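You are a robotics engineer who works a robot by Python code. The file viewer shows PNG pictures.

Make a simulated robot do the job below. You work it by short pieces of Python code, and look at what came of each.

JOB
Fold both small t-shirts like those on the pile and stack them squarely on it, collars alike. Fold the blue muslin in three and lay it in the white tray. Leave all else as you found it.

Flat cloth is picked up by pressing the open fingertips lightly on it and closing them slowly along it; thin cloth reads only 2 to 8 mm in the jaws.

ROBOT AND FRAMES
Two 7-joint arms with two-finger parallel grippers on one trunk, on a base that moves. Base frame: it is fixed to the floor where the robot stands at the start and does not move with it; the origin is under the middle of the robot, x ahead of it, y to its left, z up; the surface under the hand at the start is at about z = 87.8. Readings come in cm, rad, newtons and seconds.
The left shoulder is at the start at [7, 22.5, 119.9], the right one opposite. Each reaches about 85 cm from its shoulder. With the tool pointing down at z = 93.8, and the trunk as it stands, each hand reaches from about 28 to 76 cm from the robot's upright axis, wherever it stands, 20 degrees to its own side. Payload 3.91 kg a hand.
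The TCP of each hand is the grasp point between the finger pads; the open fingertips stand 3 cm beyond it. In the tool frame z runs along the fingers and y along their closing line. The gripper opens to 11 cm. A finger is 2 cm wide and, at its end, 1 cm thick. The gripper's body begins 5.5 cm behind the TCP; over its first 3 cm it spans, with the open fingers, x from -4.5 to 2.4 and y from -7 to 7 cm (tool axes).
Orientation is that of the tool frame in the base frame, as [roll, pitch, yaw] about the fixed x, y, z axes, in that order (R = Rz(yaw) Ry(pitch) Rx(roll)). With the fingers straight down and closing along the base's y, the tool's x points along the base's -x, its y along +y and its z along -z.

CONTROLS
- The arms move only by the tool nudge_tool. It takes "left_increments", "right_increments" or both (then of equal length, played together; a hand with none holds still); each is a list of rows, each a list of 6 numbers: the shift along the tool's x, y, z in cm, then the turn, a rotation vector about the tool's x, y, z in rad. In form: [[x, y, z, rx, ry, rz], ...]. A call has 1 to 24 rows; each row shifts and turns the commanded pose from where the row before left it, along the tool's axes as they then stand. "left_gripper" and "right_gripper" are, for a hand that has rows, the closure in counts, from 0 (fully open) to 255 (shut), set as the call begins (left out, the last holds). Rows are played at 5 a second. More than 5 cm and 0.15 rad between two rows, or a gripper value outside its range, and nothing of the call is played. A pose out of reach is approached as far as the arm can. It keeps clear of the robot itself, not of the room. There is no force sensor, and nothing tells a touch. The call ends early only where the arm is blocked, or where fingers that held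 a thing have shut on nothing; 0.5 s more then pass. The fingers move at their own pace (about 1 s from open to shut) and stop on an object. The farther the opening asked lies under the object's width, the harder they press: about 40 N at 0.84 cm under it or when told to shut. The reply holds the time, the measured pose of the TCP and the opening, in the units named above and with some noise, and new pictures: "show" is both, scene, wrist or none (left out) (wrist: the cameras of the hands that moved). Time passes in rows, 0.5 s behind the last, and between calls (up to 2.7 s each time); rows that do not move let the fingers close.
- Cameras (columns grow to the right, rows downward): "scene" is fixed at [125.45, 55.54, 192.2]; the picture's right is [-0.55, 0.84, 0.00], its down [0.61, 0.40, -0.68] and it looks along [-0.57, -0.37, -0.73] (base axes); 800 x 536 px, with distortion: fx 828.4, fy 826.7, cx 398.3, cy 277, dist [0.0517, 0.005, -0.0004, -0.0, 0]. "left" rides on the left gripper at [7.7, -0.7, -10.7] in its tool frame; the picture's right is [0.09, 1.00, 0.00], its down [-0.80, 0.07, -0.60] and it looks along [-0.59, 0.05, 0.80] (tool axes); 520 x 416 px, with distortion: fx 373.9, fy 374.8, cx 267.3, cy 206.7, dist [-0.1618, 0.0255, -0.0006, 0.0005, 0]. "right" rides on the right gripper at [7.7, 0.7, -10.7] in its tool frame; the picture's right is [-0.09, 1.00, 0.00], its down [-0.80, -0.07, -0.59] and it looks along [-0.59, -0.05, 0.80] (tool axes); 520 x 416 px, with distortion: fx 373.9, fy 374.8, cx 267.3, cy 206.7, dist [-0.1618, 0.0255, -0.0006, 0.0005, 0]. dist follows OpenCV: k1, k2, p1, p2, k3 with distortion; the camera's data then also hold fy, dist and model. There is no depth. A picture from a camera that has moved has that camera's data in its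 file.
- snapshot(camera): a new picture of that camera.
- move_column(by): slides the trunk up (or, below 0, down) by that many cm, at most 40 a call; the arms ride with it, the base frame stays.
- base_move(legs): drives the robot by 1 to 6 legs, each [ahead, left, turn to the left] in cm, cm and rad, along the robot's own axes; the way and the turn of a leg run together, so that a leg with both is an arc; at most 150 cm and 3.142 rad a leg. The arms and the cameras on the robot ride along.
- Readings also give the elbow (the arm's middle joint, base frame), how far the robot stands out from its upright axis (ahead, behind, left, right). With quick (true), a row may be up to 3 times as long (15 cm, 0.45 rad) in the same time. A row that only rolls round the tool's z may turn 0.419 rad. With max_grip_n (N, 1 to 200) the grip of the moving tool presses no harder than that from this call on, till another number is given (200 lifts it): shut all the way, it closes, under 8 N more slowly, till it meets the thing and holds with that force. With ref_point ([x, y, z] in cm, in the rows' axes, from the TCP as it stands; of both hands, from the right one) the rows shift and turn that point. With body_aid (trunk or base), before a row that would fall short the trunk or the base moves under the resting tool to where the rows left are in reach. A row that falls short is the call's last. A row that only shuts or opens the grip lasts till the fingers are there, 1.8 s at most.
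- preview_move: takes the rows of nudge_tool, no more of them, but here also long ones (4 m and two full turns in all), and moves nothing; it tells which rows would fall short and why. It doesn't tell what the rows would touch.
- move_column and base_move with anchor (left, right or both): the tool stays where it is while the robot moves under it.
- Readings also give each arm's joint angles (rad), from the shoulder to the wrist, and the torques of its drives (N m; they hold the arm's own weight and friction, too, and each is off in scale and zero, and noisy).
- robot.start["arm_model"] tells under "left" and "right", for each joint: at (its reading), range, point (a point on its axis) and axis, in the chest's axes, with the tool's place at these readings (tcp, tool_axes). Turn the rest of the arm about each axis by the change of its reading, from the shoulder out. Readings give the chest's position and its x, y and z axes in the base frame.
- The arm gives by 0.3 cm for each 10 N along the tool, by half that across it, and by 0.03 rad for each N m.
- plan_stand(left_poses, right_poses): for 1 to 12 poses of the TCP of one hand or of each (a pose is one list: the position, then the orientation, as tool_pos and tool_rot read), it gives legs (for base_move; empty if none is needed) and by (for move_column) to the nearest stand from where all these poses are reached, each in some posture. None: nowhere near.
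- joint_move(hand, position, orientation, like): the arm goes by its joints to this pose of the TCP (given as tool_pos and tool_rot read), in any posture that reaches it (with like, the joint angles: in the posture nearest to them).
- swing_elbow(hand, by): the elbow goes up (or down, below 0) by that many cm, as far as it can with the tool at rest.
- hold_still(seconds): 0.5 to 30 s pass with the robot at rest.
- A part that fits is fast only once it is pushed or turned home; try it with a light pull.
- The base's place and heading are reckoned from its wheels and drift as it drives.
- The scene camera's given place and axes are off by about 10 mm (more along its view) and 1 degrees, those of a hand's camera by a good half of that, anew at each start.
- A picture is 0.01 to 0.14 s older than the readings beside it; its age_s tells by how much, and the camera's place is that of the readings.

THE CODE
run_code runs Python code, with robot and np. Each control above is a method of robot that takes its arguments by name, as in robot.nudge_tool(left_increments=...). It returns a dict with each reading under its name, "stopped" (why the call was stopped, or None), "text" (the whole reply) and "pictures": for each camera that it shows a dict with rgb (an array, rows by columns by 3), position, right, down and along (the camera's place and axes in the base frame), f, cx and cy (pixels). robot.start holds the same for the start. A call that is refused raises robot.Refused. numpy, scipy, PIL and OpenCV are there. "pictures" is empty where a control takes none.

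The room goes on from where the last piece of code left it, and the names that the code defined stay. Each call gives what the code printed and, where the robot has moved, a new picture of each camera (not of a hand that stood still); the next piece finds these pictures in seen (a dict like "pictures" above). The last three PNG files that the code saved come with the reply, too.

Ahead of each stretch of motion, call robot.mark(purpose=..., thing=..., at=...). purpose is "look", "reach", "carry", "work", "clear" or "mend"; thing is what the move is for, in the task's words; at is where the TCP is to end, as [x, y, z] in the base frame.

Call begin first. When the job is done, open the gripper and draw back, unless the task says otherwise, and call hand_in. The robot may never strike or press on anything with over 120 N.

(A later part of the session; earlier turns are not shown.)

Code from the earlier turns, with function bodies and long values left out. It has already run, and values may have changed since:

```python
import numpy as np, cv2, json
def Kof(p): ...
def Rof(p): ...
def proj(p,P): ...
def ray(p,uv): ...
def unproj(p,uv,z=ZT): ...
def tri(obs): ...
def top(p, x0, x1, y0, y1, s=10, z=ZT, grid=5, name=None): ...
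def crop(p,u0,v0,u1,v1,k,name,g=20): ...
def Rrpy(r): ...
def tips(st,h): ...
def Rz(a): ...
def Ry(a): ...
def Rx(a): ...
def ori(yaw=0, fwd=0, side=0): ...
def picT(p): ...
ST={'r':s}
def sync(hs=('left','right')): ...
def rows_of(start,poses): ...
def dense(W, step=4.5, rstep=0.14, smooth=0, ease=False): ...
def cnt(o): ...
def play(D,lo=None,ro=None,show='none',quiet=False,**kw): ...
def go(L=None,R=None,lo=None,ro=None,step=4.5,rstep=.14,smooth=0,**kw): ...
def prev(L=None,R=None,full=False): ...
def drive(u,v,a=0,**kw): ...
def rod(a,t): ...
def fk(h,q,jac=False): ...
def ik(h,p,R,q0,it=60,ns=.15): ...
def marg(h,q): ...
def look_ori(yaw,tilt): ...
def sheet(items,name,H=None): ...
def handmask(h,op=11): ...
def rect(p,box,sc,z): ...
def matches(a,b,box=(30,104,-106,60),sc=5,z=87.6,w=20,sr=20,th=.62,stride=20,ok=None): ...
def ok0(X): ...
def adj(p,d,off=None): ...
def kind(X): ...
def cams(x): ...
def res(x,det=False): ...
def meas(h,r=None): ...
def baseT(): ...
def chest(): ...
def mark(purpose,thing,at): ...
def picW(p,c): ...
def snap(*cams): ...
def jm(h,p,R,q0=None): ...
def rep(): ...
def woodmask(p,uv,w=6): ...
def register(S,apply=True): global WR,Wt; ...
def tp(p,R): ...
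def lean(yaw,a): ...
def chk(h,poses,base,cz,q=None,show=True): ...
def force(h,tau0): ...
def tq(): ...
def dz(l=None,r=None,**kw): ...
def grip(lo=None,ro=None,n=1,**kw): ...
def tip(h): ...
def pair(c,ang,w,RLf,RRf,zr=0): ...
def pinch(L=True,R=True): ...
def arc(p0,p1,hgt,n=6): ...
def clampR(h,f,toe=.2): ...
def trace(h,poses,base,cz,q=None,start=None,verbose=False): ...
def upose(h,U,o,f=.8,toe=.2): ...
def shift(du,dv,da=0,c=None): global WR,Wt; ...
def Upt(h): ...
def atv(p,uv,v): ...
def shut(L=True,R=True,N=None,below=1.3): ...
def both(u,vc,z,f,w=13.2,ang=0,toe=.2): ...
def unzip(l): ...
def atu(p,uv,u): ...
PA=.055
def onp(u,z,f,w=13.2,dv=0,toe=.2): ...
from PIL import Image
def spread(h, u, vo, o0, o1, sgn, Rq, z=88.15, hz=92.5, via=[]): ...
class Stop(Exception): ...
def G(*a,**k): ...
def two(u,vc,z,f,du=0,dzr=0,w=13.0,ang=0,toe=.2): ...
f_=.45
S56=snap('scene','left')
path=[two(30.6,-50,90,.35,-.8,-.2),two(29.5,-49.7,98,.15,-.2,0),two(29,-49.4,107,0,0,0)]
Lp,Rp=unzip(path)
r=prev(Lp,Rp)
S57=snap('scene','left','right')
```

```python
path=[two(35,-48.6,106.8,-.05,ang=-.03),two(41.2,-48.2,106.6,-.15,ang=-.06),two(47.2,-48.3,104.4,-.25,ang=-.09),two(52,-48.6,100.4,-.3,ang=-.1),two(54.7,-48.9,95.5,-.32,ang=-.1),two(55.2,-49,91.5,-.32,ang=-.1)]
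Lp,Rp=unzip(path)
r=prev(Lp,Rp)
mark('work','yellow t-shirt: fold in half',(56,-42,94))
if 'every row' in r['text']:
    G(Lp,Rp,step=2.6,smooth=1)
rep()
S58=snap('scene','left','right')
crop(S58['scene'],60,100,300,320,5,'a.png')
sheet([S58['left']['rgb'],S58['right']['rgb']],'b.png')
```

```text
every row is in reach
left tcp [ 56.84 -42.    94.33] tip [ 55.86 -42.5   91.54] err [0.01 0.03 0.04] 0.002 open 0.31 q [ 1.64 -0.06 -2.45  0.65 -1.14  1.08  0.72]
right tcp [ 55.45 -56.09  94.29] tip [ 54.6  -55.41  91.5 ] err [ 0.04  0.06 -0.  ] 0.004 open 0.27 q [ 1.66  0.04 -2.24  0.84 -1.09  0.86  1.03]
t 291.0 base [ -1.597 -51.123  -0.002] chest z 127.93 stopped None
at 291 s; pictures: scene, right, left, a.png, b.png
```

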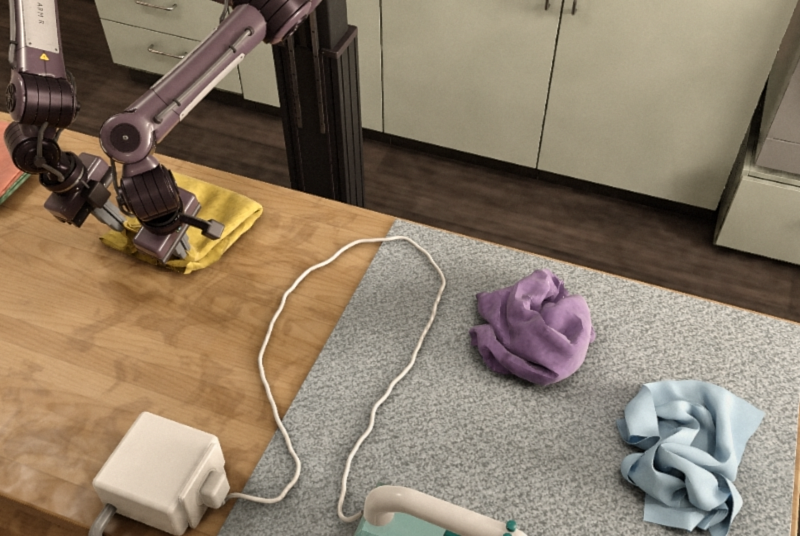

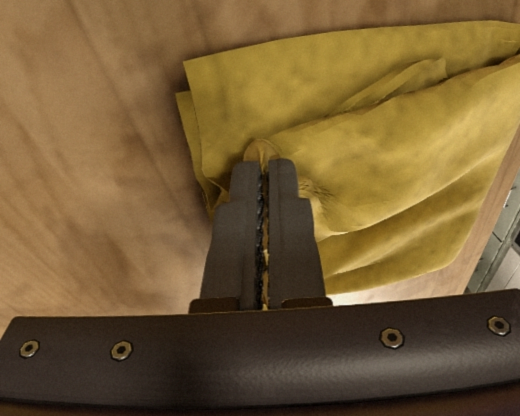

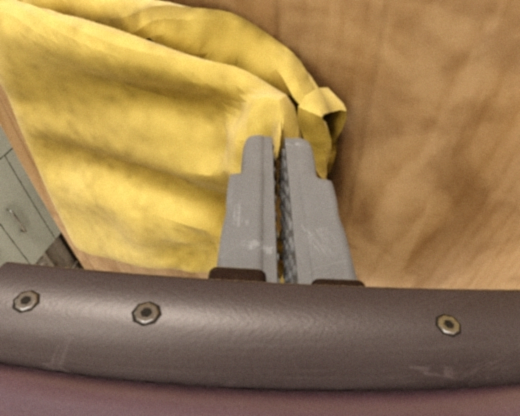

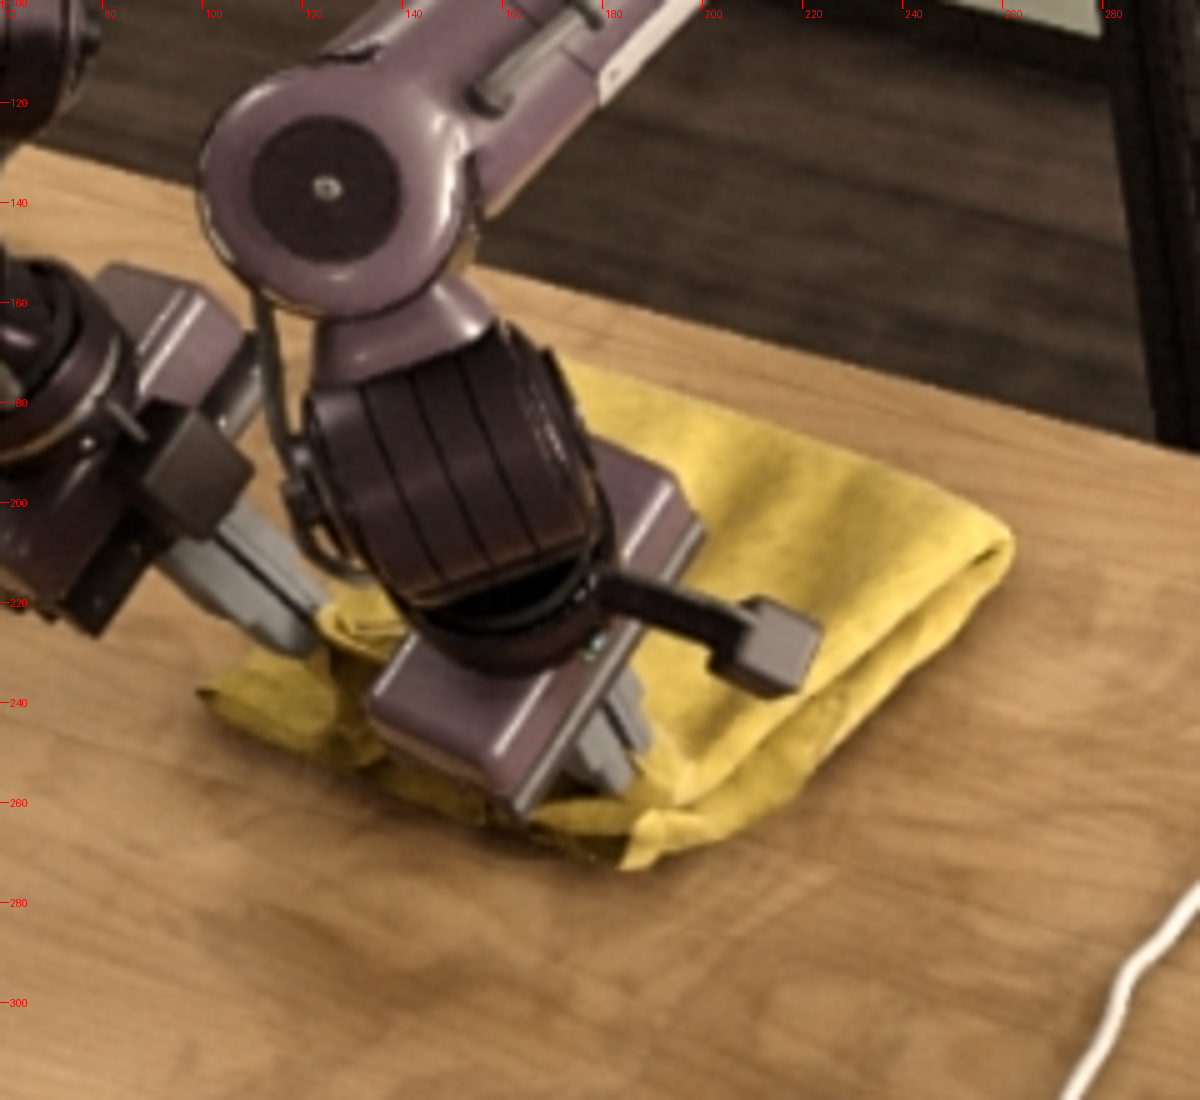

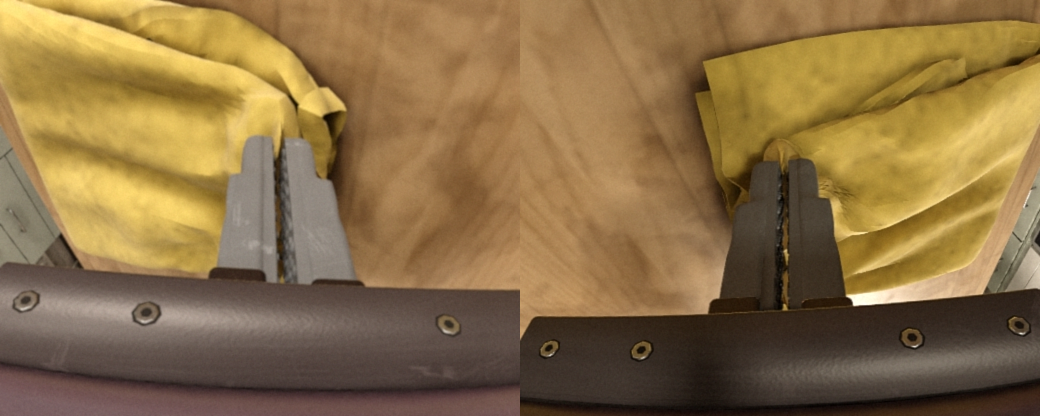

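```python
G(*unzip([two(55.2,-49,89.7,-.3,0,-.3,ang=-.1)]),step=2)
mark('clear','yellow t-shirt',(58,-42,100))
grip(2.3,2.3,n=2,quiet=True,max_grip_n=200)
G(*unzip([two(57.5,-49.2,89.4,-.15,0,-.3,ang=-.1),two(59.6,-49.4,89.2,-.02,0,-.3,ang=-.1)]),step=1.3)
G(*unzip([two(59.6,-49.4,93,0.05,ang=-.1),two(52,-48.6,103,.15,ang=-.1)]),step=3.5,smooth=1)
rep()
S59=snap('scene','left','right')
crop(S59['scene'],60,100,300,320,5,'a.png')
top(S59['scene'],28,66,-64,-32,s=14,z=89.3,name='b1.png');top(S59['left'],28,66,-64,-32,s=14,z=89.3,name='b2.png');top(S59['right'],28,66,-64,-32,s=14,z=89.3,name='b3.png')
sheet(['b1.png','b2.png','b3.png'],'b.png'); sheet([S59['left']['rgb'],S59['right']['rgb']],'c.png'); Image.open('a.png').save('a.png')
```

```text
left tcp [ 52.12 -41.46 106.05] tip [ 52.49 -42.09 103.14] err [-0.15  0.03  0.14] 0.006 open 2.31 q [ 1.95  0.56 -1.96  1.68 -1.1   0.27  1.04]
right tcp [ 50.7  -55.6  106.03] tip [ 51.2  -55.06 103.12] err [-0.15  0.02  0.12] 0.004 open 2.24 q [ 1.99  0.44 -1.99  1.72 -1.05  0.23  1.4 ]
t 301.8 base [ -1.597 -51.123  -0.002] chest z 127.87 stopped None
at 302 s; pictures: scene, right, left, b.png, c.png, a.png
```

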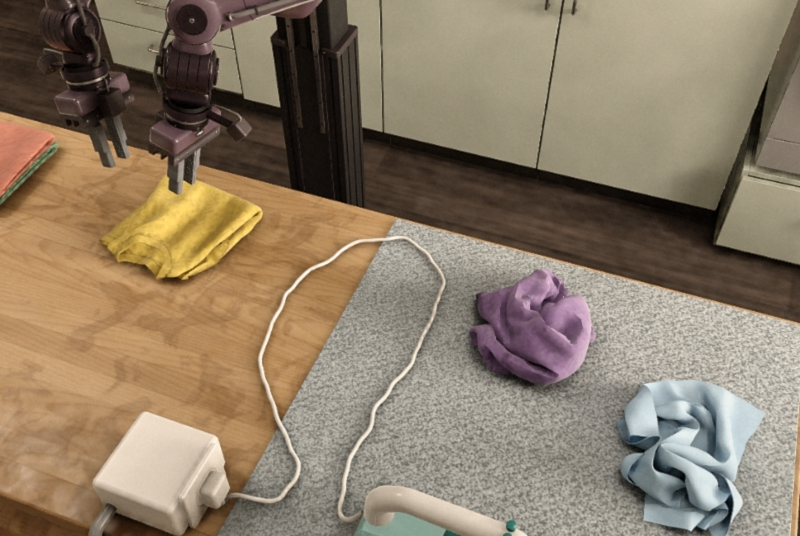

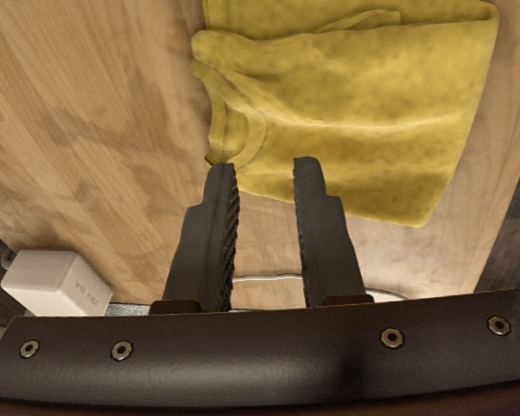

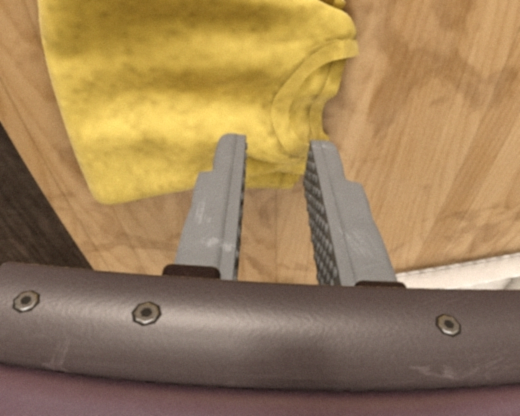

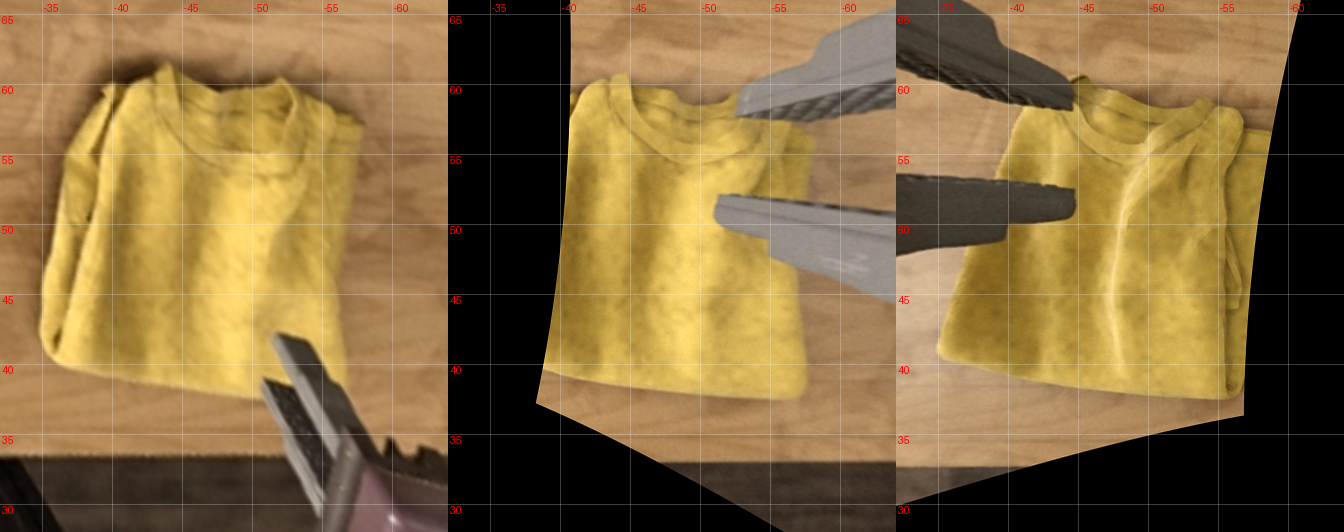

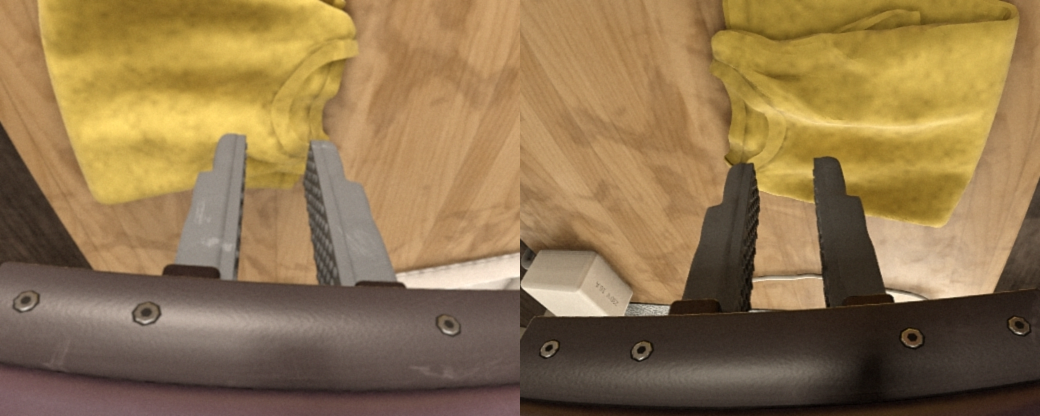

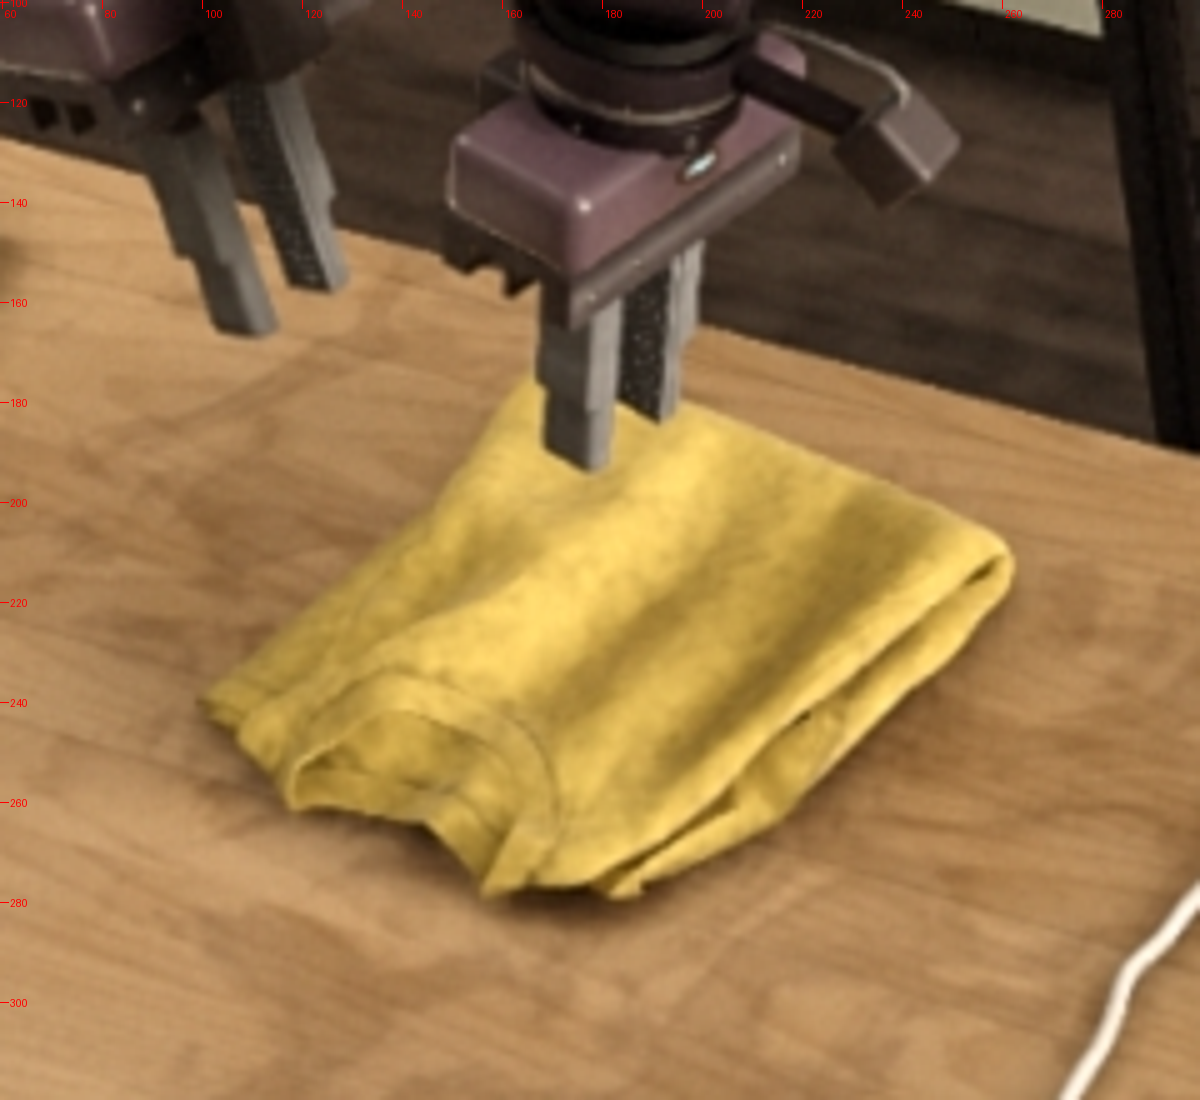

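```python
qL=np.array(ST['r']['left_joint angles']); qR=np.array(ST['r']['right_joint angles'])
def U2(u,vc,z,o,f,w=13.4,ang=0,toe=.2):
    out=[]
    for h,sg in(('left',1),('right',-1)):
        R=Rz(ang)@clampR(h,f,toe); c=R[:,1]*np.sign(R[:,1]@(Rz(ang)@[np.cos(f),0,np.sin(f)]))
        out.append(tp(np.array([u,vc,z])+sg*Rz(ang)@[0,w/2,0]-o/2*c,R))
    return tuple(out)
path=[U2(42.6,-46.9,88.7,2,0,ang=-.12),U2(32,-46.9,88.7,2,0),U2(32,-46.9,88.7,7,0),U2(32,-46.9,88.7,7,.5),U2(32,-46.9,88.7,7,1.0),U2(32,-46.9,88.7,1,1.0),both(32,-46.9,91,.6),both(35,-46.9,100,.4),both(40,-46.9,113,.3)]
Lp,Rp=unzip(path)
for bu in (-15,-11):
  for cz in (127.9,):
    print(bu,cz); a_=trace('left',Lp,(bu,-47,0),cz,q=qL); b_=trace('right',Rp,(bu,-47,0),cz,q=qR)
    p2=[onp(58.5,112,.3),onp(57,108,.4),onp(50,101,.7),onp(41.3,92.5,1.0),onp(34,93,1.0)]
    L2,R2=unzip(p2)
    for b2 in(-10,-5):
        print(' pile',b2);trace('left',L2,(b2,-88.1+(b2-58)*PA,PA),cz,q=a_); trace('right',R2,(b2,-88.1+(b2-58)*PA,PA),cz,q=b_)
```

```text
-15 127.9
left 0.46(j5) 0.43(j5) 0.42(j5) 0.43(j4) 0.02(j3) 0.29(j3) 0.43(j4) 0.10(j5) 0.19(j5)
right 0.50(j5) 0.46(j5) 0.44(j5) 0.43(j4) X0(j3) 0.29(j3) 0.43(j4) 0.10(j5) 0.20(j5)
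 pile -10
left 0.35(j5) 0.45(j5) 0.64(j3) 0.24(j3) X3(j3)
right 0.35(j5) 0.45(j5) 0.64(j3) 0.24(j3) X4(j3)
 pile -5
left 0.34(j5) 0.44(j5) 0.49(j4) X5(j3) X17(j3)
right 0.34(j5) 0.44(j5) 0.49(j4) X5(j3) X16(j3)
-11 127.9
left 0.47(j5) 0.44(j5) 0.43(j5) 0.33(j4) X47(j3) X39(j3) X3(j4) 0.27(j5) 0.25(j5)
right 0.51(j5) 0.46(j5) 0.44(j5) 0.33(j4) X43(j3) X22(j3) X3(j4) 0.34(j5) 0.27(j5)
 pile -10
left 0.38(j5) 0.47(j5) 0.63(j3) 0.23(j3) X4(j3)
right 0.39(j5) 0.47(j5) 0.62(j3) 0.23(j3) X4(j3)
 pile -5
left 0.38(j5) 0.46(j5) 0.49(j4) X5(j3) X16(j3)
right 0.38(j5) 0.46(j5) 0.49(j4) X5(j3) X16(j3)
at 302 s; pictures: none, as the robot has not moved
```

```python
mark('reach','folded yellow t-shirt',(41.6,-40,92))
drive(-16,-47,0)
Lp,Rp=unzip([U2(42.6,-46.6,97,2,0,ang=-.12)])
G(Lp,Rp,2,2)
S60=snap('scene','left','right')
top(S60['scene'],26,64,-64,-30,s=14,z=89.3,name='b1.png');top(S60['left'],26,64,-64,-30,s=14,z=89.3,name='b2.png');top(S60['right'],26,64,-64,-30,s=14,z=89.3,name='b3.png')
sheet(['b1.png','b2.png','b3.png'],'b.png'); sheet([S60['left']['rgb'],S60['right']['rgb']],'c.png'); crop(S60['scene'],60,100,300,320,4,'a.png')
```

```text
left tcp [ 37.89 -37.2  106.07] tip [ 38.28 -37.84 103.16] err [0. 0. 0.] 0.0 open 2.31 q [ 1.95  0.56 -1.96  1.68 -1.1   0.27  1.04]
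right tcp [ 36.54 -51.3  106.06] tip [ 37.03 -50.76 103.15] err [0. 0. 0.] 0.0 open 2.24 q [ 1.99  0.44 -2.    1.72 -1.05  0.23  1.4 ]
t 303.8 base [-16.117 -46.681   0.002] chest z 127.87 stopped None
at 306 s; pictures: scene, right, left, b.png, c.png, a.png
```

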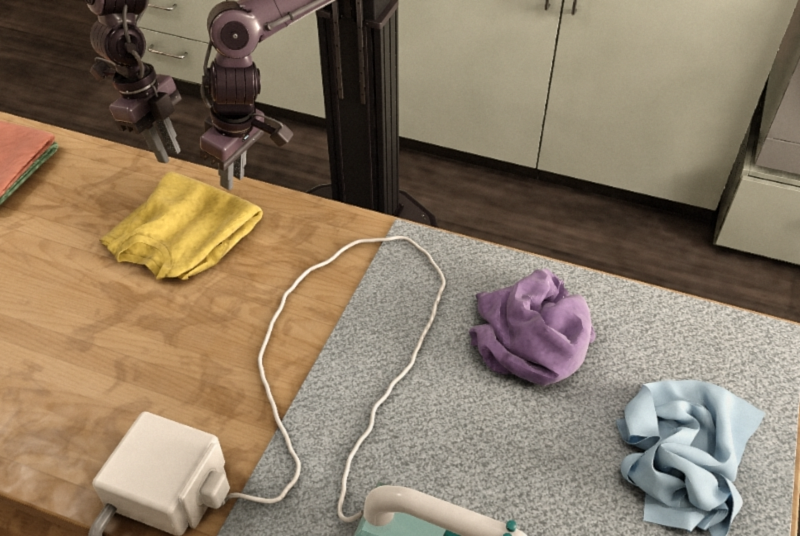

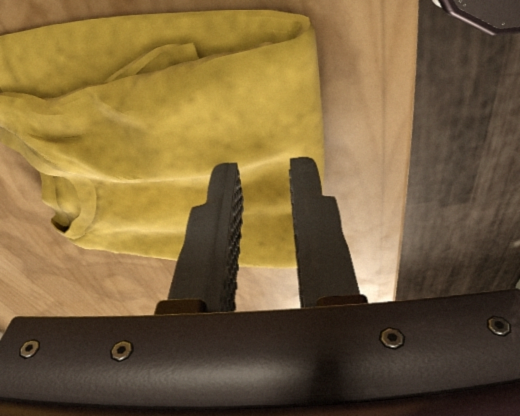

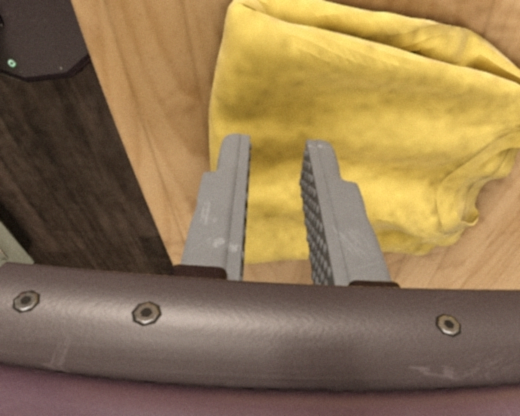

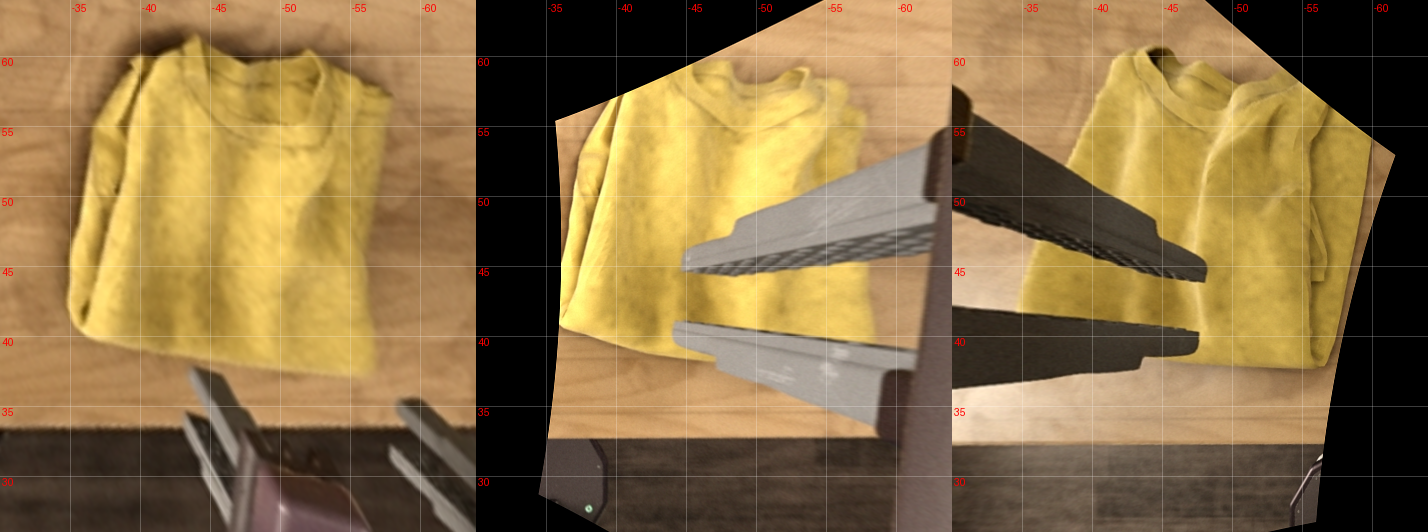

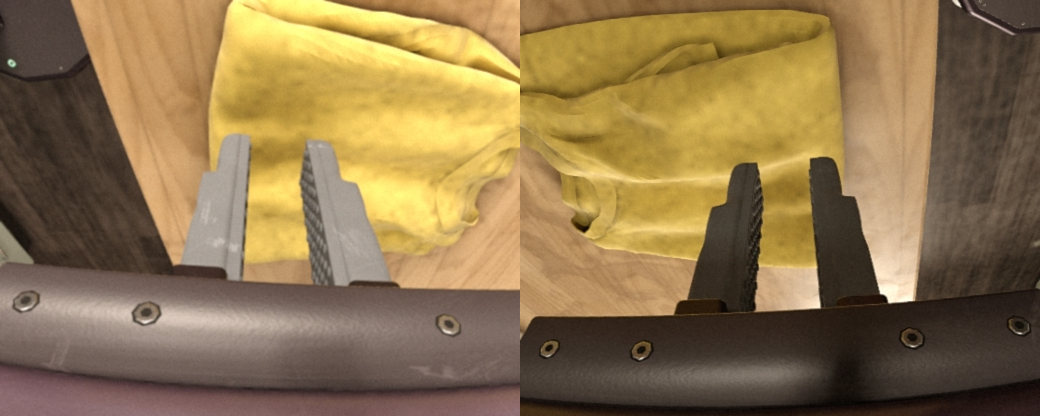

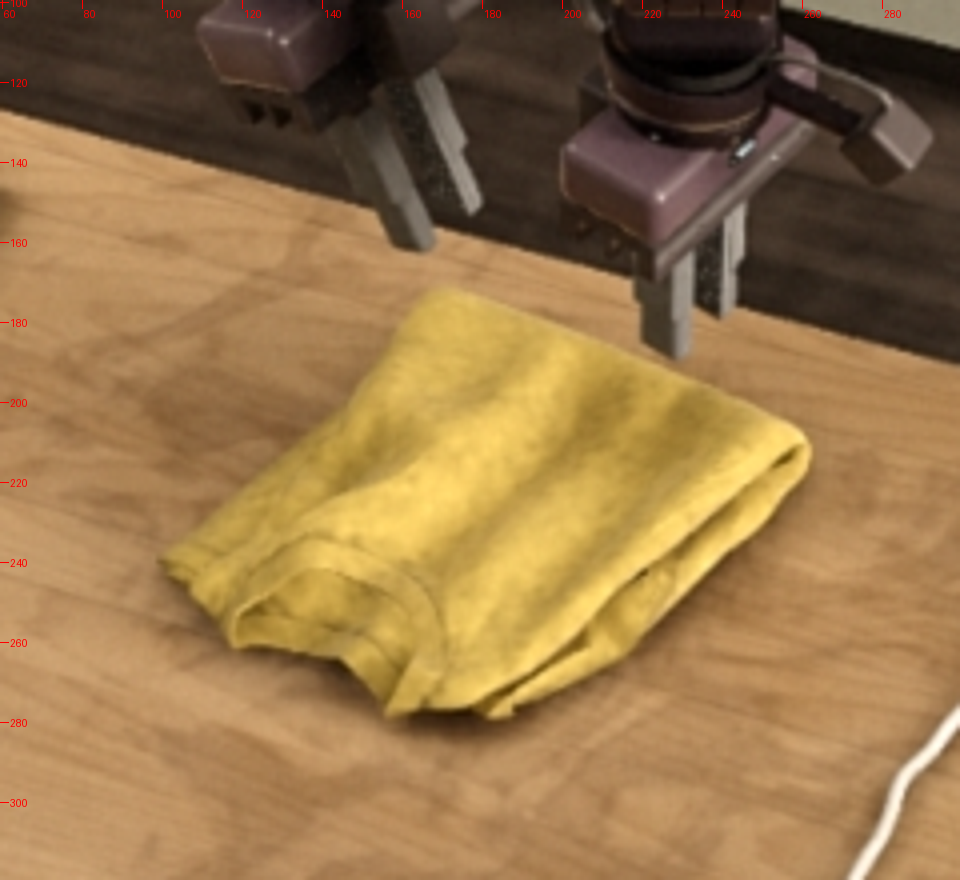

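```python
G(*unzip([U2(43.0,-46.8,91.5,2,0,ang=-.13),U2(43.0,-46.8,88.9,2,0,ang=-.13)]),step=[3,1.5])
rep()
mark('work','folded yellow t-shirt: slide the fold over the rim',(31,-40,92))
G(*unzip([U2(32.2,-46.8,88.9,2,0,ang=0)]),step=1.6)
rep()
S61=snap('scene','left','right')
top(S61['scene'],22,60,-64,-30,s=20,z=89.3,name='b.png')
sheet([S61['left']['rgb'],S61['right']['rgb']],'c.png'); crop(S61['scene'],100,100,320,300,4,'a.png')
```

```text
left tcp [ 43.14 -39.45  91.84] tip [ 43.05 -40.04  88.9 ] err [ 0.19 -0.02 -0.  ] 0.006 open 2.01 q [ 1.63  0.23 -2.08  1.09 -1.    0.41  0.82]
right tcp [ 41.21 -53.97  91.9 ] tip [ 41.3  -53.38  88.96] err [ 0.15 -0.07  0.06] 0.004 open 1.97 q [ 1.69  0.31 -2.13  1.3  -0.9   0.31  1.2 ]
t 307.0 base [-16.108 -46.683   0.002] chest z 127.88 stopped None
left tcp [ 31.33 -39.43  91.74] tip [ 31.34 -40.02  88.8 ] err [ 0.13  0.07 -0.1 ] 0.006 open 2.01 q [ 1.66  0.51 -2.02  1.71 -0.97  0.09  1.19]
right tcp [ 31.34 -54.07  91.83] tip [ 31.36 -53.47  88.89] err [ 0.14  0.03 -0.01] 0.008 open 1.97 q [ 1.74  0.48 -2.14  1.73 -0.87  0.13  1.25]
t 309.2 base [-16.117 -46.681   0.002] chest z 127.89 stopped None
at 310 s; pictures: scene, right, left, b.png, c.png, a.png
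```

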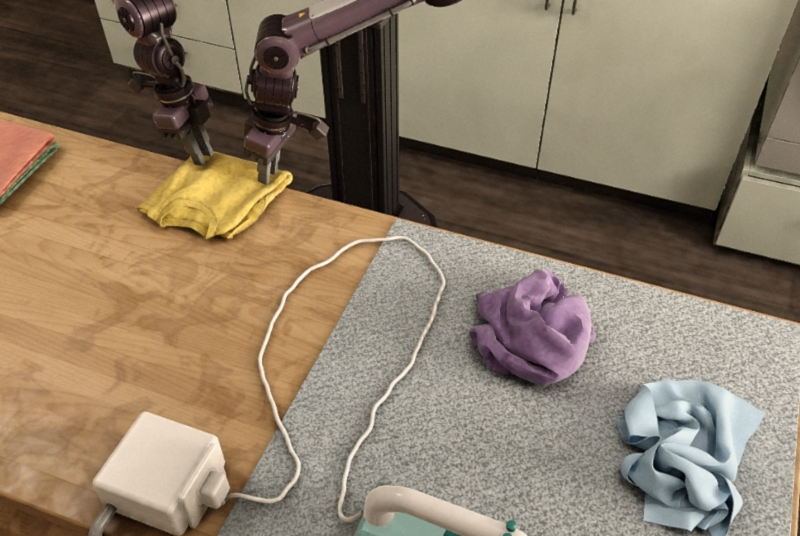

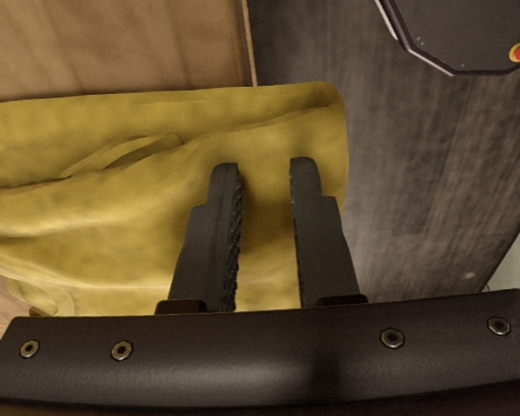

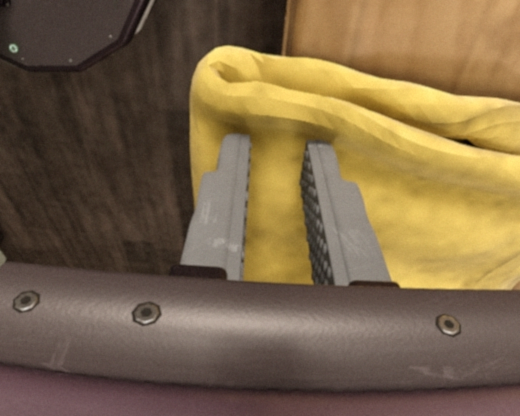

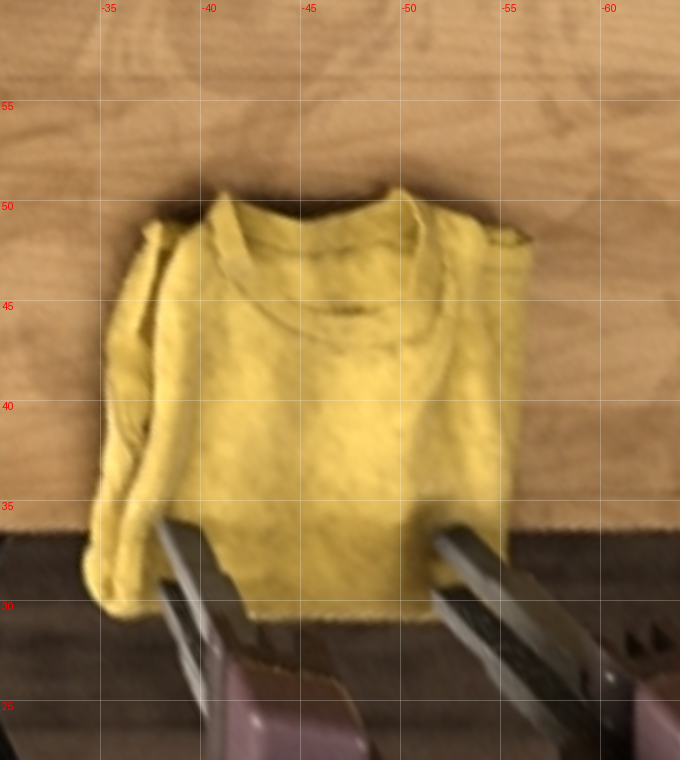

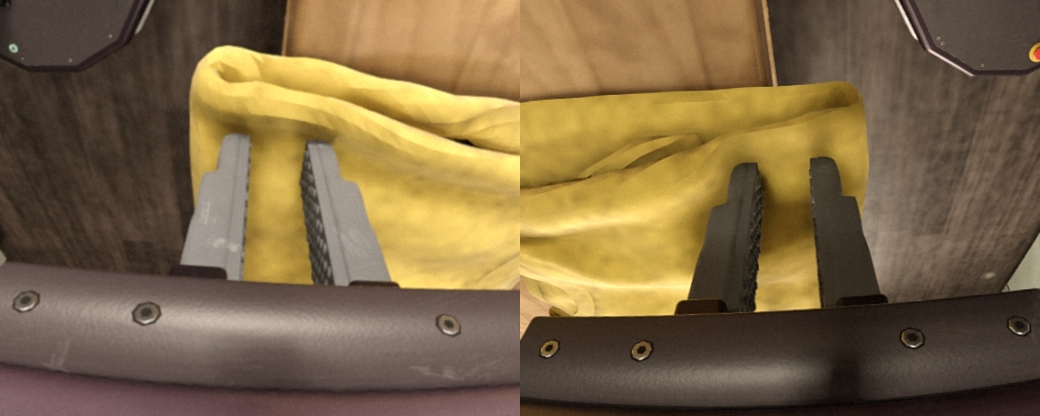

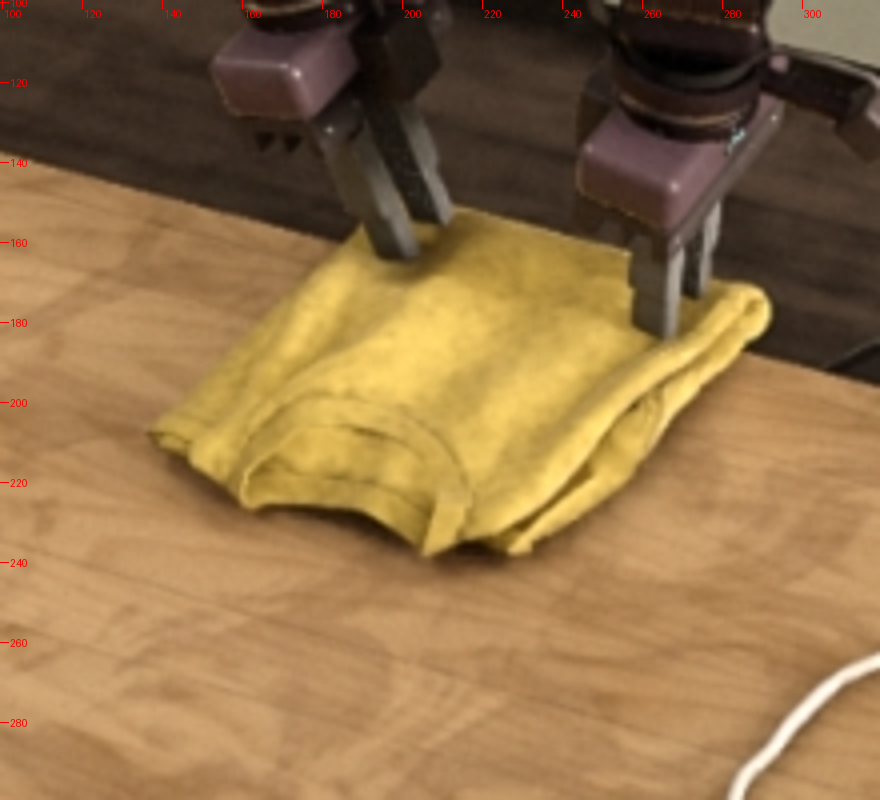

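```python
mark('reach','folded yellow t-shirt',(29,-39,90.6))
vc=-45.9
p1=[U2(32.2,-46.8,91.6,2,0.05)]
p2=[U2(32.3,vc,91.8,7,.3),U2(32.3,vc,91.5,7,.65),U2(32.3,vc,90.2,7,.95)]
p3=[U2(32.3,vc,89.9,2.6,.95)]
r=prev(*unzip(p1+p2+p3))
if 'every row' in r['text']:
    G(*unzip(p1)); G(*unzip(p2),7,7,smooth=1)
    S62=snap('scene','left','right')
    G(*unzip(p3),2.6,2.6,step=1.2)
    shut(N=25,below=1.5)
S63=snap('scene','left','right')
sheet([S62['left']['rgb'],S62['right']['rgb']],'b.png')
sheet([S63['left']['rgb'],S63['right']['rgb']],'c.png'); crop(S63['scene'],100,70,340,270,4,'a.png')
```

```text
every row is in reach
left tcp [ 29.38 -38.67  90.57] tip [ 31.77 -39.26  88.86] err [ 0.23 -0.06  0.02] 0.001 open 0.78 q [ 1.42  0.66 -2.43  2.09  0.53 -1.09  0.14]
right tcp [ 29.37 -53.12  90.56] tip [ 31.77 -52.53  88.87] err [0.22 0.07 0.01] 0.007 open 0.99 q [ 1.46  0.57 -2.45  2.08  0.48 -1.14  0.25]
t 316.6 base [-16.108 -46.683   0.002] chest z 127.93 stopped None
at 317 s; pictures: scene, right, left, b.png, c.png, a.png
```

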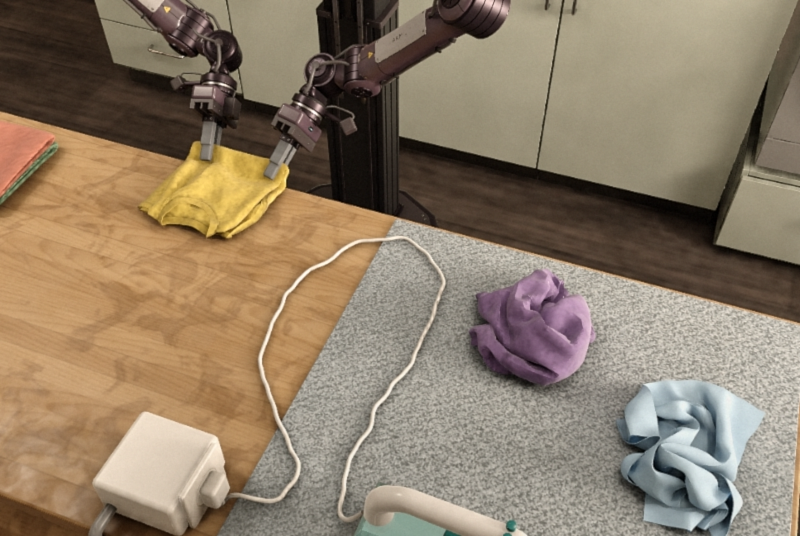

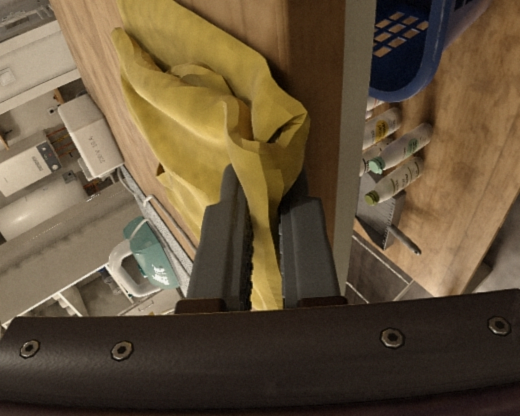

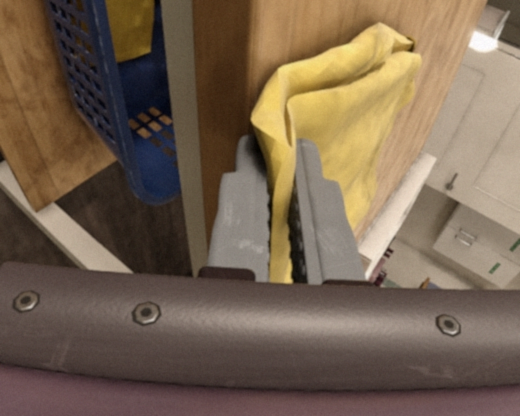

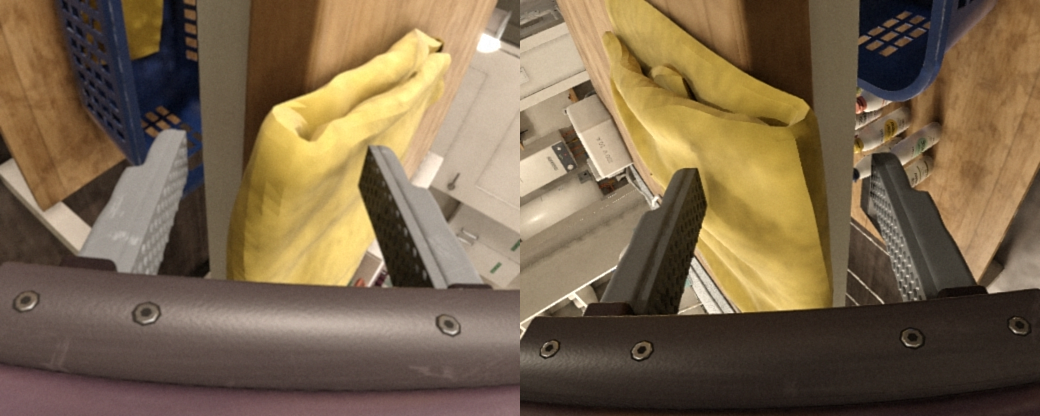

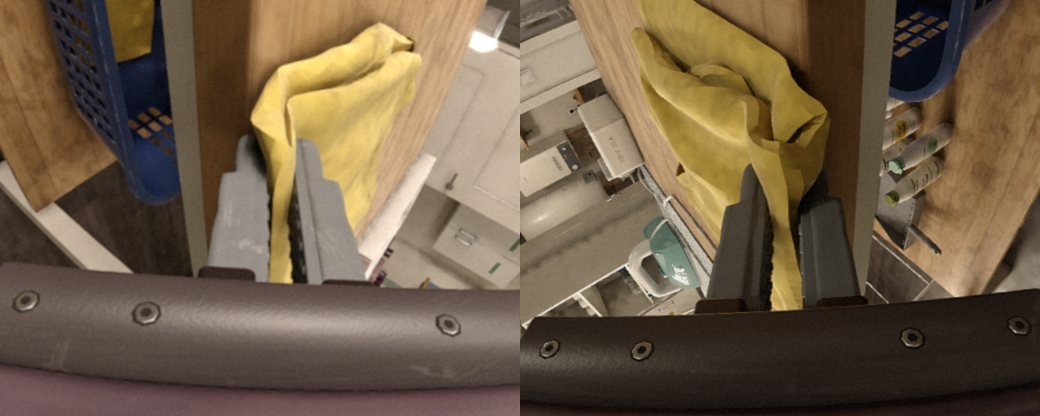

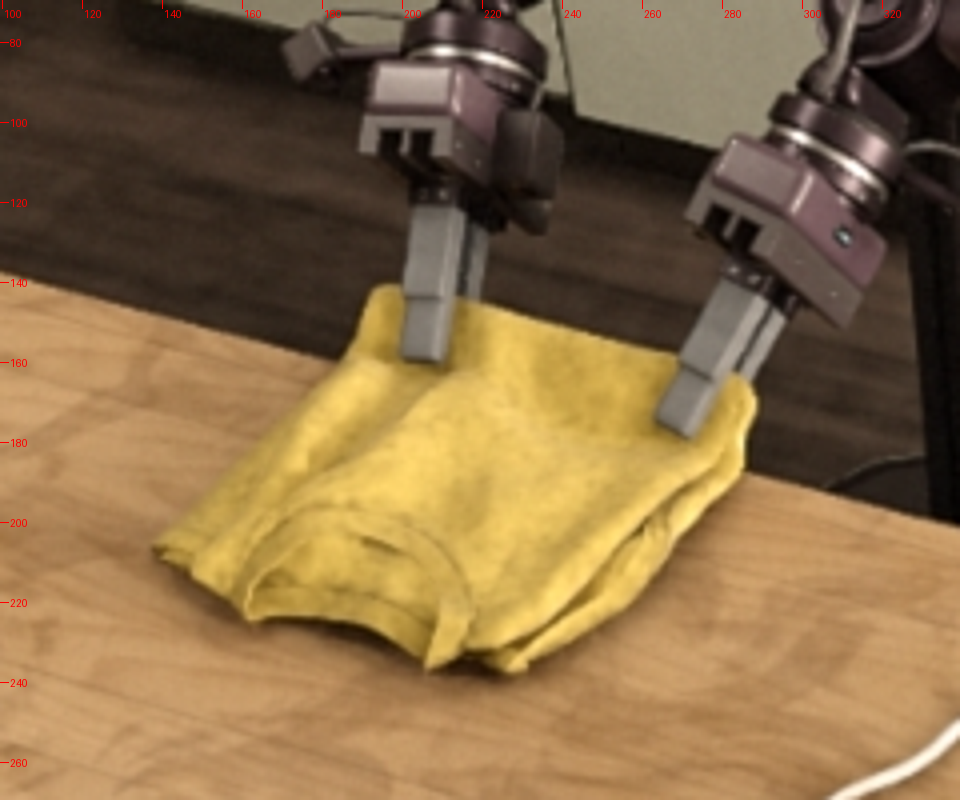

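```python
mark('carry','folded yellow t-shirt',(45,-82,116))
path=[both(31.6,vc,91,.7,13.4),both(32,vc,96,.5,13.4),both(35,vc,103,.42,13.4),both(39.5,vc,110,.38,13.4),both(44,vc,114,.35,13.4)]
r=prev(*unzip(path))
if 'every row' in r['text']:
    G(*unzip(path),step=3,smooth=1)
    rep()
    S64=snap('scene')
    drive(-14,-88.1+(-14-58)*PA-.6,PA)
S65=snap('scene','left','right')
crop(S64['scene'],60,0,320,260,3,'a.png')
sheet([S65['left']['rgb'],S65['right']['rgb']],'c.png')
top(S65['left'],28,72,-108,-70,s=14,z=91,name='b2.png');top(S65['right'],28,72,-108,-70,s=14,z=91,name='b3.png');sheet(['b2.png','b3.png'],'b.png');Image.open('c.png').save('c.png');Image.open('a.png').save('a.png')
register(S65,apply=False)
```

```text
every row is in reach
left tcp [ 43.19 -38.66 116.66] tip [ 44.2  -39.26 113.9 ] err [ 0.2  -0.06 -0.1 ] 0.001 open 0.75 q [ 2.02  0.52 -1.77  1.56 -1.24  0.18  1.06]
right tcp [ 43.16 -53.26 116.63] tip [ 44.17 -52.66 113.87] err [ 0.17 -0.06 -0.13] 0.004 open 0.92 q [ 2.02  0.48 -1.77  1.55 -1.24  0.18  1.09]
t 320.9 base [-16.108 -46.683   0.002] chest z 127.89 stopped None
left tcp [ 44.56 -81.04 116.68] tip [ 45.59 -81.58 113.92] err [0. 0. 0.] 0.0 open 0.75 q [ 2.02  0.52 -1.77  1.56 -1.24  0.18  1.06]
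right tcp [ 45.33 -95.62 116.66] tip [ 46.31 -94.97 113.9 ] err [0. 0. 0.] 0.0 open 0.92 q [ 2.02  0.48 -1.77  1.55 -1.24  0.18  1.09]
t 324.4 base [-14.031 -92.665   0.056] chest z 127.9 stopped None
register: n 39 of 44 at [ 68. -56.] spread [21. 14.] shift [-0.15 -0.15] turn -0.0101
at 326 s; pictures: scene, right, left, b.png, c.png, a.png
```

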